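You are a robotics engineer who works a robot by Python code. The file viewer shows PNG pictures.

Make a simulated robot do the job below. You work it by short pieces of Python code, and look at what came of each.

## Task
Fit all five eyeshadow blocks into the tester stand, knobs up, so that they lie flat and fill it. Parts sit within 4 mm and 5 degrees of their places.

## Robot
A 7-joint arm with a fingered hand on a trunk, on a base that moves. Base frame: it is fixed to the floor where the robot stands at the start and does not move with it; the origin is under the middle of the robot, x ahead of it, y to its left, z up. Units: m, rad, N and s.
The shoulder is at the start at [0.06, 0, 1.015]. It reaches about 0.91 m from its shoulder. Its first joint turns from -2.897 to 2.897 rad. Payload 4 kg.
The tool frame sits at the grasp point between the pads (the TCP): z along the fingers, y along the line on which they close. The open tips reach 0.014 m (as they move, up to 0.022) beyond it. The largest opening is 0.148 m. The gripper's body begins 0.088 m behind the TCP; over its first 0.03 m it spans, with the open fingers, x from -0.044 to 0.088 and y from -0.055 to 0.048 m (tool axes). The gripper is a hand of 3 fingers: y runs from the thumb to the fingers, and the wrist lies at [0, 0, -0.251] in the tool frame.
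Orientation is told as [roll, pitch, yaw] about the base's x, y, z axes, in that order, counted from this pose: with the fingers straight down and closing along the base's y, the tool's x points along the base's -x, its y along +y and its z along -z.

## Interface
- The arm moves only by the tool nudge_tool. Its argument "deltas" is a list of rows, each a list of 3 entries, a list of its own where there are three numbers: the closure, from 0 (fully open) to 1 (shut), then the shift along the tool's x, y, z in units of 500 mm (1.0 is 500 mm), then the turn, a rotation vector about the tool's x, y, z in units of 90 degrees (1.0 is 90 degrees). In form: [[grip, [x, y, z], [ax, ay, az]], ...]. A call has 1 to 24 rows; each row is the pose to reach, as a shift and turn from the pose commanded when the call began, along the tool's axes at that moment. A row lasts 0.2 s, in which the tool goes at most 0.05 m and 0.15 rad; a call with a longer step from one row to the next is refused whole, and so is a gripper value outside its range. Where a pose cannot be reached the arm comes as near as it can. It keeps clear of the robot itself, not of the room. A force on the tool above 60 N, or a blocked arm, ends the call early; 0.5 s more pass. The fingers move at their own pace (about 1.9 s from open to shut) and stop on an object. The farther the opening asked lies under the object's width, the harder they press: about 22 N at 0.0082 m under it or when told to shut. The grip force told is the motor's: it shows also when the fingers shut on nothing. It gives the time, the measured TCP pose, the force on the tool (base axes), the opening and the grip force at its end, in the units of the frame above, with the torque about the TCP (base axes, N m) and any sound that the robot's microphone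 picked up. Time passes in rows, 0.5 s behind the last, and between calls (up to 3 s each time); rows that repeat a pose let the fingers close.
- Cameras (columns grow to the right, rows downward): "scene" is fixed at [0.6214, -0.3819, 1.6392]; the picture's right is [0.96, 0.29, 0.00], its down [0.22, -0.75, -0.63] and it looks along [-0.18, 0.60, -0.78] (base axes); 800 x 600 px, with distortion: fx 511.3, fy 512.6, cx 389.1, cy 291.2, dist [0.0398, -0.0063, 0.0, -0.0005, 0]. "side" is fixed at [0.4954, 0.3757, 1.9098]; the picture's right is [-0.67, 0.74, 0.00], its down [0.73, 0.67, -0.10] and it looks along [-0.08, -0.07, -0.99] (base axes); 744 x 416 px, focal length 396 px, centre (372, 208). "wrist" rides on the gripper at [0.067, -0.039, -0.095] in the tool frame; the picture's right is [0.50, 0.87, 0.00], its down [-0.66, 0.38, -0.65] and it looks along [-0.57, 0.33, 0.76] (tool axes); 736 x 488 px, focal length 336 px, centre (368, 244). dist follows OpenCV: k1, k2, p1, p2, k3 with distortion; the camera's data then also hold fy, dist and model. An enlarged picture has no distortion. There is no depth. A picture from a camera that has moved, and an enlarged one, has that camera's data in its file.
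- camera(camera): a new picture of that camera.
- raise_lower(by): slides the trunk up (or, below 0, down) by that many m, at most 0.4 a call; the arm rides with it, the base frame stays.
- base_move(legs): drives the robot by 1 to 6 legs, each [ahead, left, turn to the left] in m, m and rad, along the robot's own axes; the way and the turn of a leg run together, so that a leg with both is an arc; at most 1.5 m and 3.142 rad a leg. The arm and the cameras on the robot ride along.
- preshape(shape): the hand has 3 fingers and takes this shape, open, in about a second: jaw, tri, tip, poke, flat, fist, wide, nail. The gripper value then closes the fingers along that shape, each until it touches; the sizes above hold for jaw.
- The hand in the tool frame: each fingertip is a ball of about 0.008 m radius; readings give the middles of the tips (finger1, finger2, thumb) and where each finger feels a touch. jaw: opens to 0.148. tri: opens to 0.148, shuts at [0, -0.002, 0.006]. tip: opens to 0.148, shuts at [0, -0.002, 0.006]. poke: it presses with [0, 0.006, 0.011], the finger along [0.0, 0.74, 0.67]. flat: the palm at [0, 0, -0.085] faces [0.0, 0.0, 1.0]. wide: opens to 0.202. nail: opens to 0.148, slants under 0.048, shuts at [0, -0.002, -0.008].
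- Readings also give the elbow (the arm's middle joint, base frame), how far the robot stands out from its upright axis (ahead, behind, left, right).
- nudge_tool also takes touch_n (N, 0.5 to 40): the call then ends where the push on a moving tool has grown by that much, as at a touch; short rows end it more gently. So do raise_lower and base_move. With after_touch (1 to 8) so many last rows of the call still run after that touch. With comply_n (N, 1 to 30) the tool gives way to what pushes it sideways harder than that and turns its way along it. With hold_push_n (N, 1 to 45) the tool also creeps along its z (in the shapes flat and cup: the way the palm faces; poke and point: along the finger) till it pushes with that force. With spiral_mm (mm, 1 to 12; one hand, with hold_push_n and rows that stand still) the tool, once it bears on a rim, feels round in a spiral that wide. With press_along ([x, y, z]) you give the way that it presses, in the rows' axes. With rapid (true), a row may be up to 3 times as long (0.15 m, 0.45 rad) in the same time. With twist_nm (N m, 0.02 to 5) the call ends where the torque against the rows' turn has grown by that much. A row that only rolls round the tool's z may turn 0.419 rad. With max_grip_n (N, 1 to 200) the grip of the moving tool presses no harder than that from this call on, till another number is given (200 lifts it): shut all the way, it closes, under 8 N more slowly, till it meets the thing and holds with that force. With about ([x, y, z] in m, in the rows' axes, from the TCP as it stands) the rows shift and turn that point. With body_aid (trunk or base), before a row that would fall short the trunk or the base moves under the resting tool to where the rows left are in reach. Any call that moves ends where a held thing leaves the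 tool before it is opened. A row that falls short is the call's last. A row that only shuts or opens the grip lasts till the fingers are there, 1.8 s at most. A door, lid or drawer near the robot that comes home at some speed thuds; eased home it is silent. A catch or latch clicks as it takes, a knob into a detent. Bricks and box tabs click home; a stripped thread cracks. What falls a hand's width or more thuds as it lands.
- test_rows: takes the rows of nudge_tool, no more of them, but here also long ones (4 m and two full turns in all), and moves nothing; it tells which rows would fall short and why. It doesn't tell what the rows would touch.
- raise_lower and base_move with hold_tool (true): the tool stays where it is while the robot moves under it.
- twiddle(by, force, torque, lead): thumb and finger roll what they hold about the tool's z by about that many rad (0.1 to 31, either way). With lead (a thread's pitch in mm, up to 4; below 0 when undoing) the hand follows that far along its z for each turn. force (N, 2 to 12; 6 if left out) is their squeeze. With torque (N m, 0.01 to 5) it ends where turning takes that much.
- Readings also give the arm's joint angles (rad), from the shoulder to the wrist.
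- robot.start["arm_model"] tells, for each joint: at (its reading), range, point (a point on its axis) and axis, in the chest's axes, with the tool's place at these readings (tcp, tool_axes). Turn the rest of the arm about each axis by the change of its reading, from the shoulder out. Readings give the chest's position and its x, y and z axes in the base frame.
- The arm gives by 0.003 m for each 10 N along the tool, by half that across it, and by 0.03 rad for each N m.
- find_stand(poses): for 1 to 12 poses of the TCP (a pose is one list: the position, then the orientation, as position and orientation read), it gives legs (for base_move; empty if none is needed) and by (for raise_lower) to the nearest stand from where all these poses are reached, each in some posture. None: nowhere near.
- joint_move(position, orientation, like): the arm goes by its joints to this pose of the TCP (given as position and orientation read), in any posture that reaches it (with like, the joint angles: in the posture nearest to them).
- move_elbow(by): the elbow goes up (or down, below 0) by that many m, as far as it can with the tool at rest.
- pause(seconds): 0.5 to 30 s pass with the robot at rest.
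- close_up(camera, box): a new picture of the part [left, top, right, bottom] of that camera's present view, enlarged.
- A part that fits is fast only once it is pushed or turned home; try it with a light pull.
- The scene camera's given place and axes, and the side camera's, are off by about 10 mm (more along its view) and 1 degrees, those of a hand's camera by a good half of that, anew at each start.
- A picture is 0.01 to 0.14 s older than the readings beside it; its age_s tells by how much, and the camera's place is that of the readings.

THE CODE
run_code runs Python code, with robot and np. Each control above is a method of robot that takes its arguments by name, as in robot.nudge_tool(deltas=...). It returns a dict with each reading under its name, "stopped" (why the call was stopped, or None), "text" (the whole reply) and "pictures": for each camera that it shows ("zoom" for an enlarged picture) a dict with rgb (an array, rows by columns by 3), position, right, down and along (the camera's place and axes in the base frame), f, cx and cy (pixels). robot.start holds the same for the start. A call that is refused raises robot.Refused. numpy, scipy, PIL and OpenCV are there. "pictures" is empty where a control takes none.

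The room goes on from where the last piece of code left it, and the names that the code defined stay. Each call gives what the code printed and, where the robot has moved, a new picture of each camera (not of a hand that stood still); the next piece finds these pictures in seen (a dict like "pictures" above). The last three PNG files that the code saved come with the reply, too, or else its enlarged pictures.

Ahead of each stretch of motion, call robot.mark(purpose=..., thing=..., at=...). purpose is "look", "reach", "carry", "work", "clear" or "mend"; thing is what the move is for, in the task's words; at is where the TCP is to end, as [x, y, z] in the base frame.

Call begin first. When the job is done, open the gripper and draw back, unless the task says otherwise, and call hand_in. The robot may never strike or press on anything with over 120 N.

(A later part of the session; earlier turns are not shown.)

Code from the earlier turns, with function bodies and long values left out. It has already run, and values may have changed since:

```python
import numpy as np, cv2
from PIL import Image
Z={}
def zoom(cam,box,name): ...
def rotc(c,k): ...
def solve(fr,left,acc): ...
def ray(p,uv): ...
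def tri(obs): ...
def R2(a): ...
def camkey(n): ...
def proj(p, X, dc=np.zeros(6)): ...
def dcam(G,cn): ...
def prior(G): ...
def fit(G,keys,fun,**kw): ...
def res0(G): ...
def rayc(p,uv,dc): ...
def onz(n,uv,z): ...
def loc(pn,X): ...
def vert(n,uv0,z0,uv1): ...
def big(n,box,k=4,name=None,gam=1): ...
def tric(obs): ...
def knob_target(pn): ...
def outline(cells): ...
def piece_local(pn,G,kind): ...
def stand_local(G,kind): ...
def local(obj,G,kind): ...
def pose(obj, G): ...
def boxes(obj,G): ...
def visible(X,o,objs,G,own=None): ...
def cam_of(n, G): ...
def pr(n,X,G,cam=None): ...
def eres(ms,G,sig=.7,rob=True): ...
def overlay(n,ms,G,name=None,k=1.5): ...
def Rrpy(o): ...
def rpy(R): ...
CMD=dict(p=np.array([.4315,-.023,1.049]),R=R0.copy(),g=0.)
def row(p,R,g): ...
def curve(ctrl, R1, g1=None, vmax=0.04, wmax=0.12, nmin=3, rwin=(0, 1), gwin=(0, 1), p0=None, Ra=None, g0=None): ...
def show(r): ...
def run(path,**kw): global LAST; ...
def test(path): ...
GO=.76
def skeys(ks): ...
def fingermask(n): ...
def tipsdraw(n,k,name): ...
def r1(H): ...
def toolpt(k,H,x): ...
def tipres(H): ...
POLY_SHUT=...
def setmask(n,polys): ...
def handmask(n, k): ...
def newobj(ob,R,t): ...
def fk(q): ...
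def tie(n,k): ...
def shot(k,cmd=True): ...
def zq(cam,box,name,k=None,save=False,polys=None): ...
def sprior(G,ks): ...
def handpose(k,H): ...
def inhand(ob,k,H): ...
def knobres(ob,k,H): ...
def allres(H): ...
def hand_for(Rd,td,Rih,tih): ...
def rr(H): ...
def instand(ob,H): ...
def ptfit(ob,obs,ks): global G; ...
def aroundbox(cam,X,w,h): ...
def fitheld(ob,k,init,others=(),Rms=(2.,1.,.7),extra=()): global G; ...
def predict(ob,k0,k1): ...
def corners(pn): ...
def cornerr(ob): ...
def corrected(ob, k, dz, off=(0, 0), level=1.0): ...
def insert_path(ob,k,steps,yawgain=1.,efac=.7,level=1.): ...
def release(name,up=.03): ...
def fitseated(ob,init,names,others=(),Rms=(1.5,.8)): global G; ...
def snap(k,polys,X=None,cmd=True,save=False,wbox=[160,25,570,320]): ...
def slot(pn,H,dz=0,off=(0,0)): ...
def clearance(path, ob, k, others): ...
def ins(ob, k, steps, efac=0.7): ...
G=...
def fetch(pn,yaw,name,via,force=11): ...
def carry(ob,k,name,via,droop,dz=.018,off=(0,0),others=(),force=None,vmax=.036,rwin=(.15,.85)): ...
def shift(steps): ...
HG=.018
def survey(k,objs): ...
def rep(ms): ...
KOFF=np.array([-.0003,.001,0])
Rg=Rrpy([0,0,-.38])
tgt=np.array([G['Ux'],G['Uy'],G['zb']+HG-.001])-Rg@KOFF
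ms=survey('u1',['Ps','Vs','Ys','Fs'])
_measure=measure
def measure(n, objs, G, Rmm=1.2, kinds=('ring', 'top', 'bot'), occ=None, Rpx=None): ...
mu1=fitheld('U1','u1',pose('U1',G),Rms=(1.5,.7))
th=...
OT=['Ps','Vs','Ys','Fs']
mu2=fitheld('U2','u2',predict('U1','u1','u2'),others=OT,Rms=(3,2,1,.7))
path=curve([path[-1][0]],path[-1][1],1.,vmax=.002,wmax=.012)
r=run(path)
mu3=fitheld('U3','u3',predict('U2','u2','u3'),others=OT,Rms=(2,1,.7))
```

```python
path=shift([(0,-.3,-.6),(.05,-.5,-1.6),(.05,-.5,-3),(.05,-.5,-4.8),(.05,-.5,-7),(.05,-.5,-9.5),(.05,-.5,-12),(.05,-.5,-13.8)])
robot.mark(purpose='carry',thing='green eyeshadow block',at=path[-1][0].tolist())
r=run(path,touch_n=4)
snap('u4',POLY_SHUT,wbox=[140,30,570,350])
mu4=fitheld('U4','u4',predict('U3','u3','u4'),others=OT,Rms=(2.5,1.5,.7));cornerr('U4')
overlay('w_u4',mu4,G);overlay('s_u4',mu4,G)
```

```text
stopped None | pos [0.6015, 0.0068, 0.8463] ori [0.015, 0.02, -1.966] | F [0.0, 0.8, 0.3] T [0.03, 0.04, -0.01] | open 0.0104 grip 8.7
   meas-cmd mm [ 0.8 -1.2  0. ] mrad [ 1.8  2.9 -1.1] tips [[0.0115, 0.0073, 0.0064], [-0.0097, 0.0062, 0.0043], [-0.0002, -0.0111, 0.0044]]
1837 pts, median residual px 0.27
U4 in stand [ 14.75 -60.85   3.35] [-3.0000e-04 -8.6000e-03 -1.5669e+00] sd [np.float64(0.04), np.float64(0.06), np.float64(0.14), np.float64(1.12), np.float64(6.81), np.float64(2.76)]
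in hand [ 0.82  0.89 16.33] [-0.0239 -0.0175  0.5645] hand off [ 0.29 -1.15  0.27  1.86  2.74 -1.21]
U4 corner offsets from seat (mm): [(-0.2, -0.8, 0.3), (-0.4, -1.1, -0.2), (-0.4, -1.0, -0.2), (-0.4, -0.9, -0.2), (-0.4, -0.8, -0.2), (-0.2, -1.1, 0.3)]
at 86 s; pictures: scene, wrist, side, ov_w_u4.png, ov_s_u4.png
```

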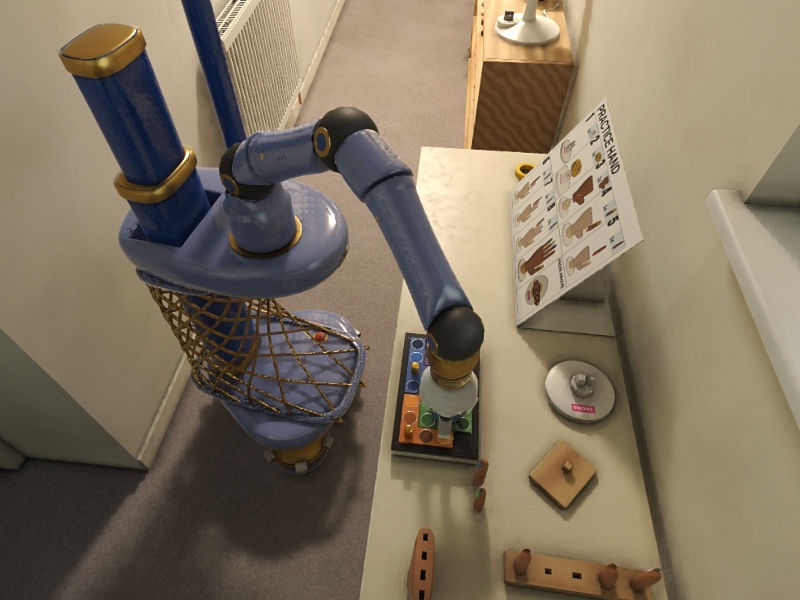

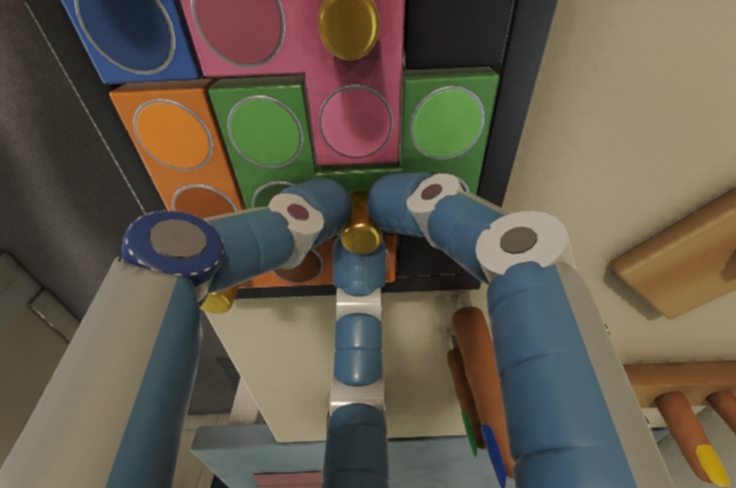

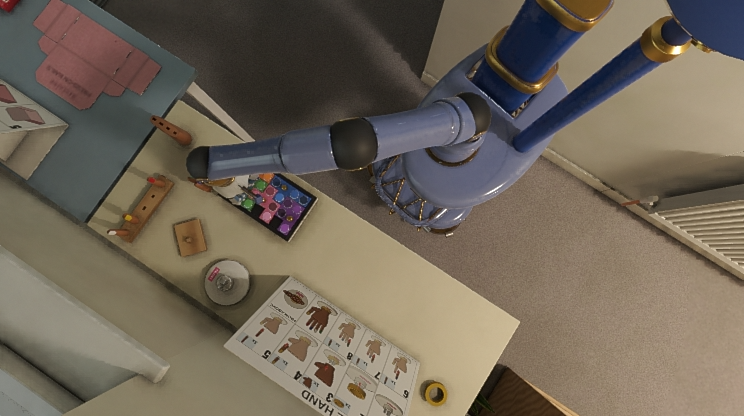

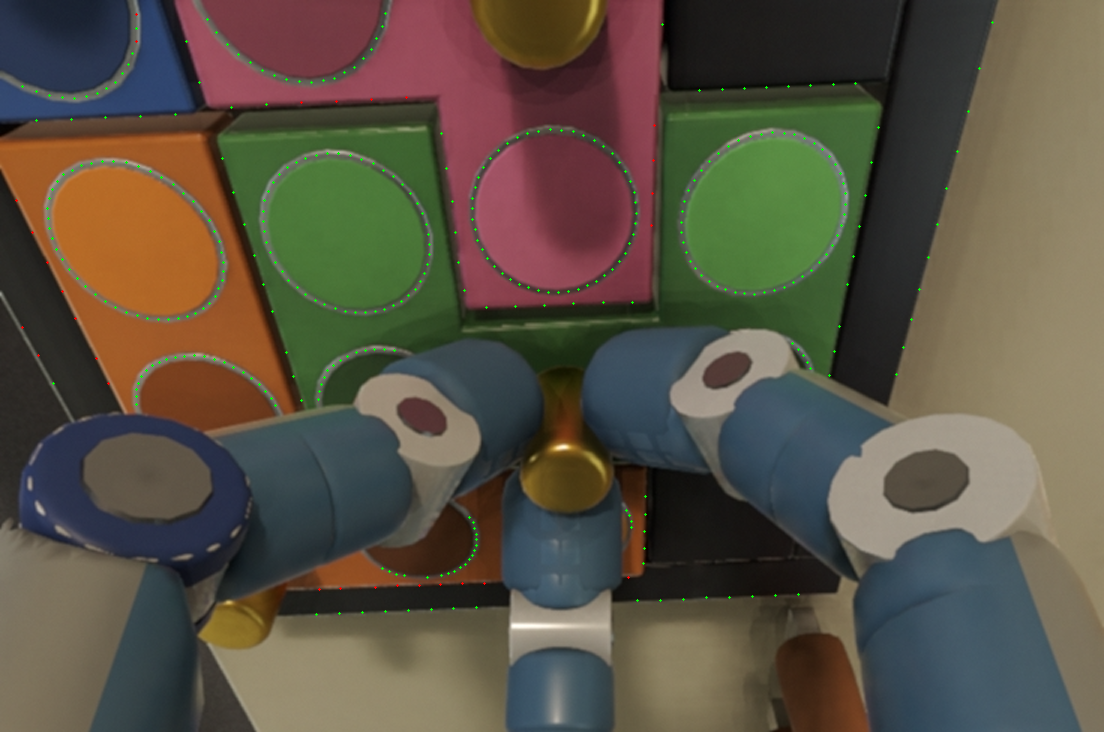

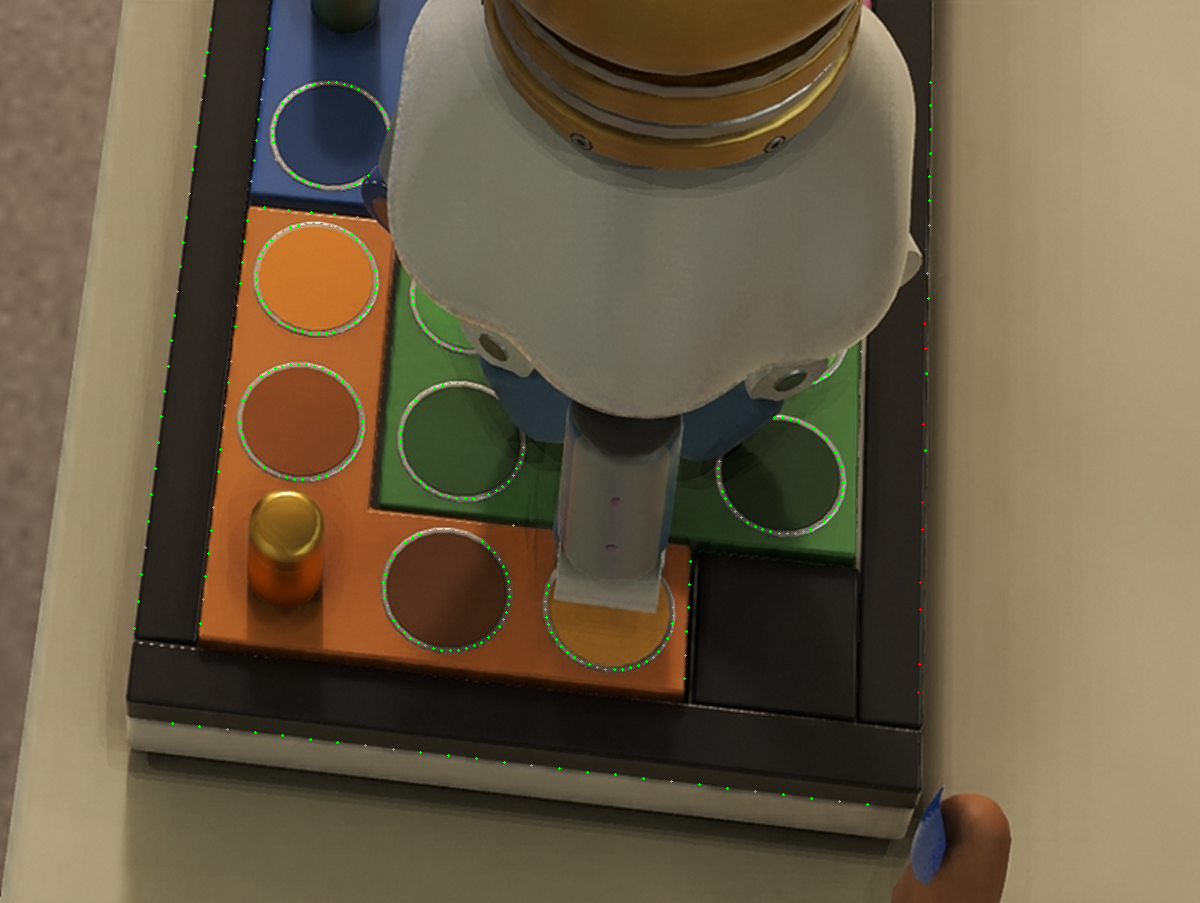

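```python
p0=CMD['p'].copy();R=CMD['R'];end=np.array([.45,.02,1.0])
path=[(p0,R,.80)]+curve([p0+[0,0,.06],p0+[0,0,.12],end],Rrpy([0,0,rpy(R)[2]]),.70,vmax=.035,g0=.80,rwin=(.3,1),gwin=(0,.8))
test(path)
robot.mark(purpose='clear',thing='green eyeshadow block',at=end.tolist())
r=run(path);print(r['text'])
shot('e1');newobj('Us',*pose('U4',G))
ms=survey('e1',['Ps','Vs','Ys','Fs','Us'])
zq('scene',[365,320,525,475],'s_end','e1',True);zq('side',[190,135,330,250],'d_end','e1',True)
a=cv2.absdiff(Z['s0']['rgb'],seen['scene']['rgb']);Image.fromarray(np.clip(a.astype(int)*3,0,255).astype(np.uint8)).save('diff.png')
```

```text
every row is in reach
fingertips at the last pose, as now bent (base frame): [[0.462, 0.028, 0.995], [0.453, 0.008, 0.996], [0.441, 0.024, 0.996]]
stopped None | pos [0.451, 0.0202, 1.0022] ori [0.005, 0.002, -1.963] | F [-0.1, -0.5, 0.5] T [-0.01, -0.02, -0.01] | open 0.0451 grip 0.1
   meas-cmd mm [1.  0.2 2.2] mrad [-0.1 -5.4  1.8] tips [[0.026, 0.0148, 0.0067], [-0.0257, 0.0146, 0.0056], [0.0006, -0.0305, 0.0053]]
clock: 89.6
position: [0.451, 0.0202, 1.0022]
orientation: [0.005, 0.002, -1.963]
contact_force: [-0.1, -0.5, 0.5]
torque: [-0.01, -0.02, -0.01]
opening: 0.0451
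grasp_force: 0.1
shape: jaw
fingertips: [[0.026, 0.0148, 0.0067], [-0.0257, 0.0146, 0.0056], [0.0006, -0.0305, 0.0053]]
joint angles: [0.274, 0.354, -0.62, 1.602, 0.218, 1.25, -0.541]
elbow: [0.2531, 0.27, 1.3189]
joints allow a turn about the tool's z of: [4.189, -2.618]
trunk travel left (down, up): [-0.45, 0.14]
robot x, y, heading: [0.0568, 0.3281, 0.002]
stands out: [0.451, 0.316, 0.339, 0.38]
chest position: [0.0598, 0.3302, 1.0141]
chest axes: [[1.0, -0.003, 0.0001], [0.003, 1.0, 0.0], [-0.0001, 0.0, 1.0]]
Ps in stand [15.69 90.41  3.24] [-0.0014 -0.0014  0.0005] sd [0.05, 0.05, 0.12, 1.62, 4.21, 3.7]
Ps corner offsets from seat (mm): [(0.7, 0.4, 0.0), (0.7, 0.4, -0.0), (0.7, 0.4, 0.1), (0.7, 0.4, 0.1), (0.7, 0.4, 0.1)]
Vs in stand [-45.62 -90.64   3.13] [-0.0025  0.0011  0.    ] sd [0.05, 0.06, 0.23, 1.08, 4.62, 4.46]
Vs corner offsets from seat (mm): [(-0.6, -0.7, -0.0), (-0.6, -0.7, -0.1), (-0.6, -0.7, -0.2), (-0.6, -0.7, -0.2), (-0.6, -0.7, -0.3)]
Ys in stand [-45.66  30.67   3.14] [-0.0005  0.0019  0.0004] sd [0.03, 0.04, 0.1, 0.91, 2.2, 4.82]
Ys corner offsets from seat (mm): [(-0.7, 0.7, -0.1), (-0.7, 0.7, -0.1), (-0.7, 0.7, -0.1), (-0.7, 0.7, -0.2), (-0.7, 0.7, -0.0), (-0.7, 0.7, -0.1)]
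Fs in stand [14.91  0.98  3.17] [ 0.0002 -0.0005 -0.0065] sd [0.03, 0.04, 0.08, 1.01, 2.48, 3.45]
Fs corner offsets from seat (mm): [(0.2, 1.1, -0.0), (0.0, 0.7, -0.0), (0.2, 0.7, 0.0), (-0.2, 1.3, -0.0), (0.0, 1.3, -0.0), (-0.4, 1.1, -0.0), (-0.4, 0.9, -0.0)]
Us in stand [ 14.79 -60.8    3.18] [ 1.4000e-03  5.0000e-04 -1.5661e+00] sd [0.03, 0.04, 0.1, 0.99, 3.67, 2.39]
Us corner offsets from seat (mm): [(-0.1, -0.6, 0.0), (-0.4, -1.0, -0.1), (-0.4, -0.9, -0.0), (-0.4, -0.7, 0.0), (-0.4, -0.6, 0.1), (-0.1, -1.0, -0.1)]
at 90 s; pictures: scene, wrist, side, s_end.png, d_end.png, diff.png
```

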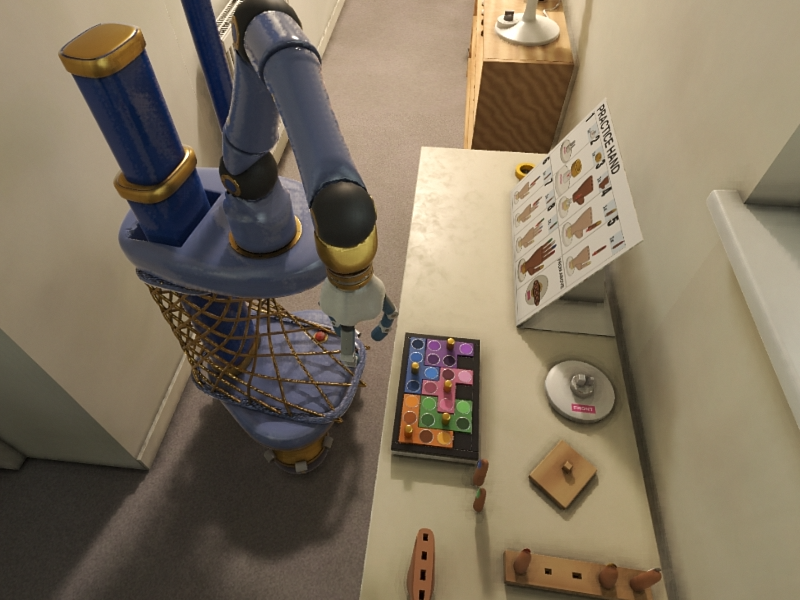

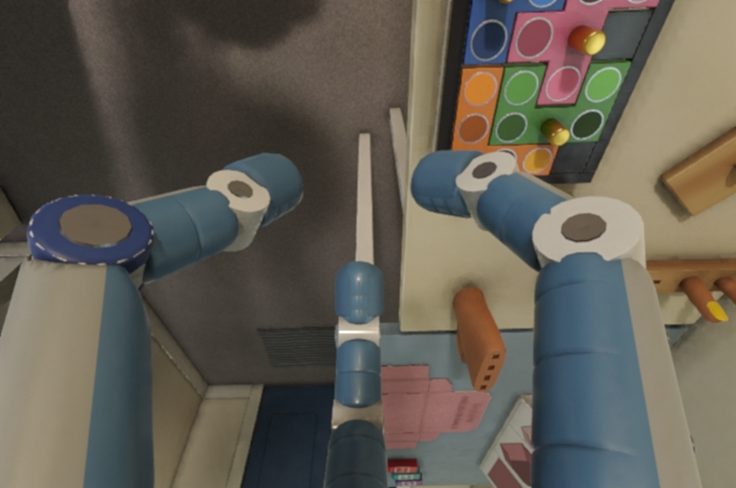

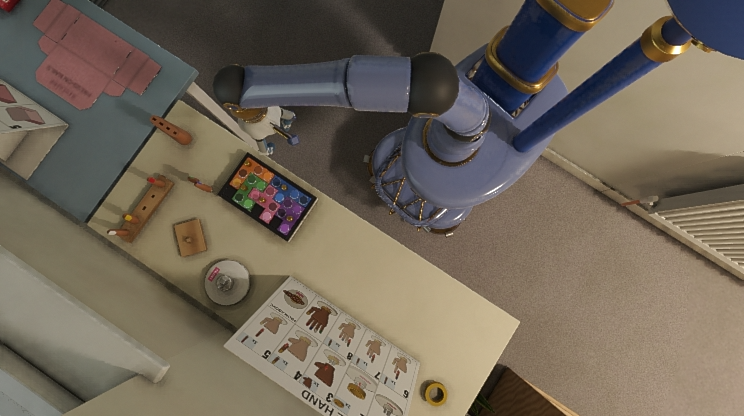

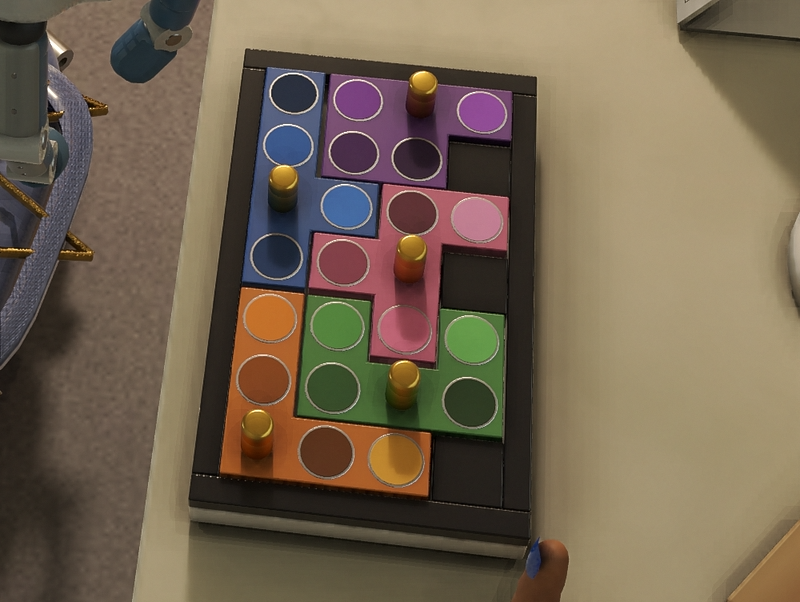

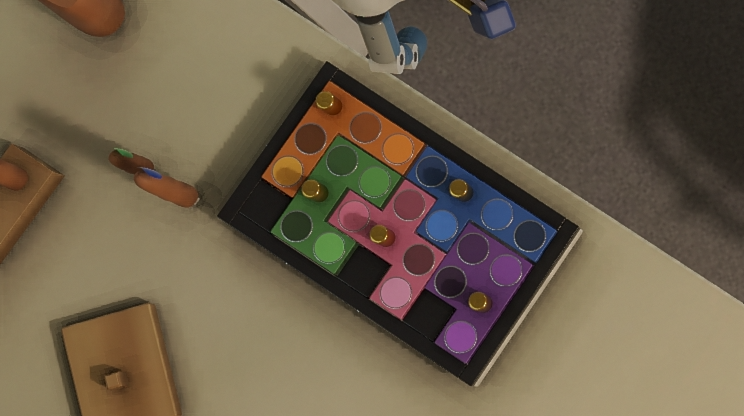

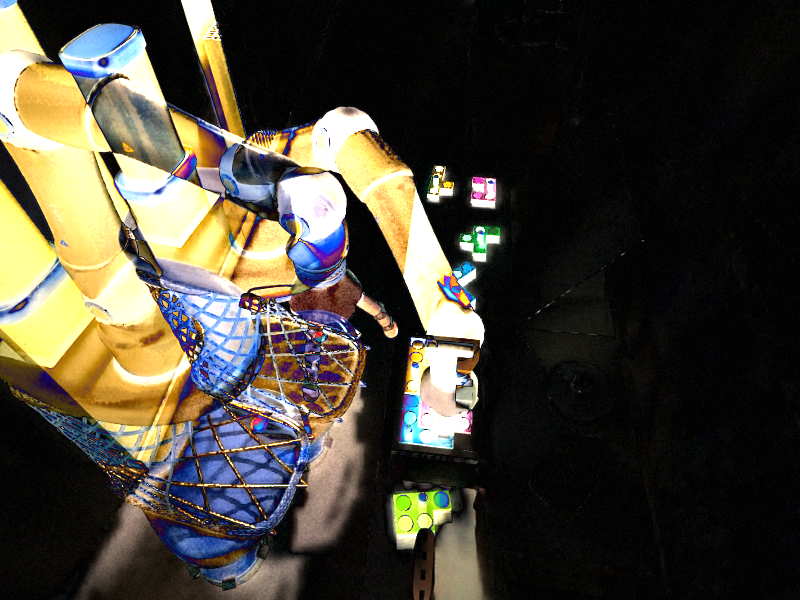

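Request:
hand_in()

```text
Handed in.
```

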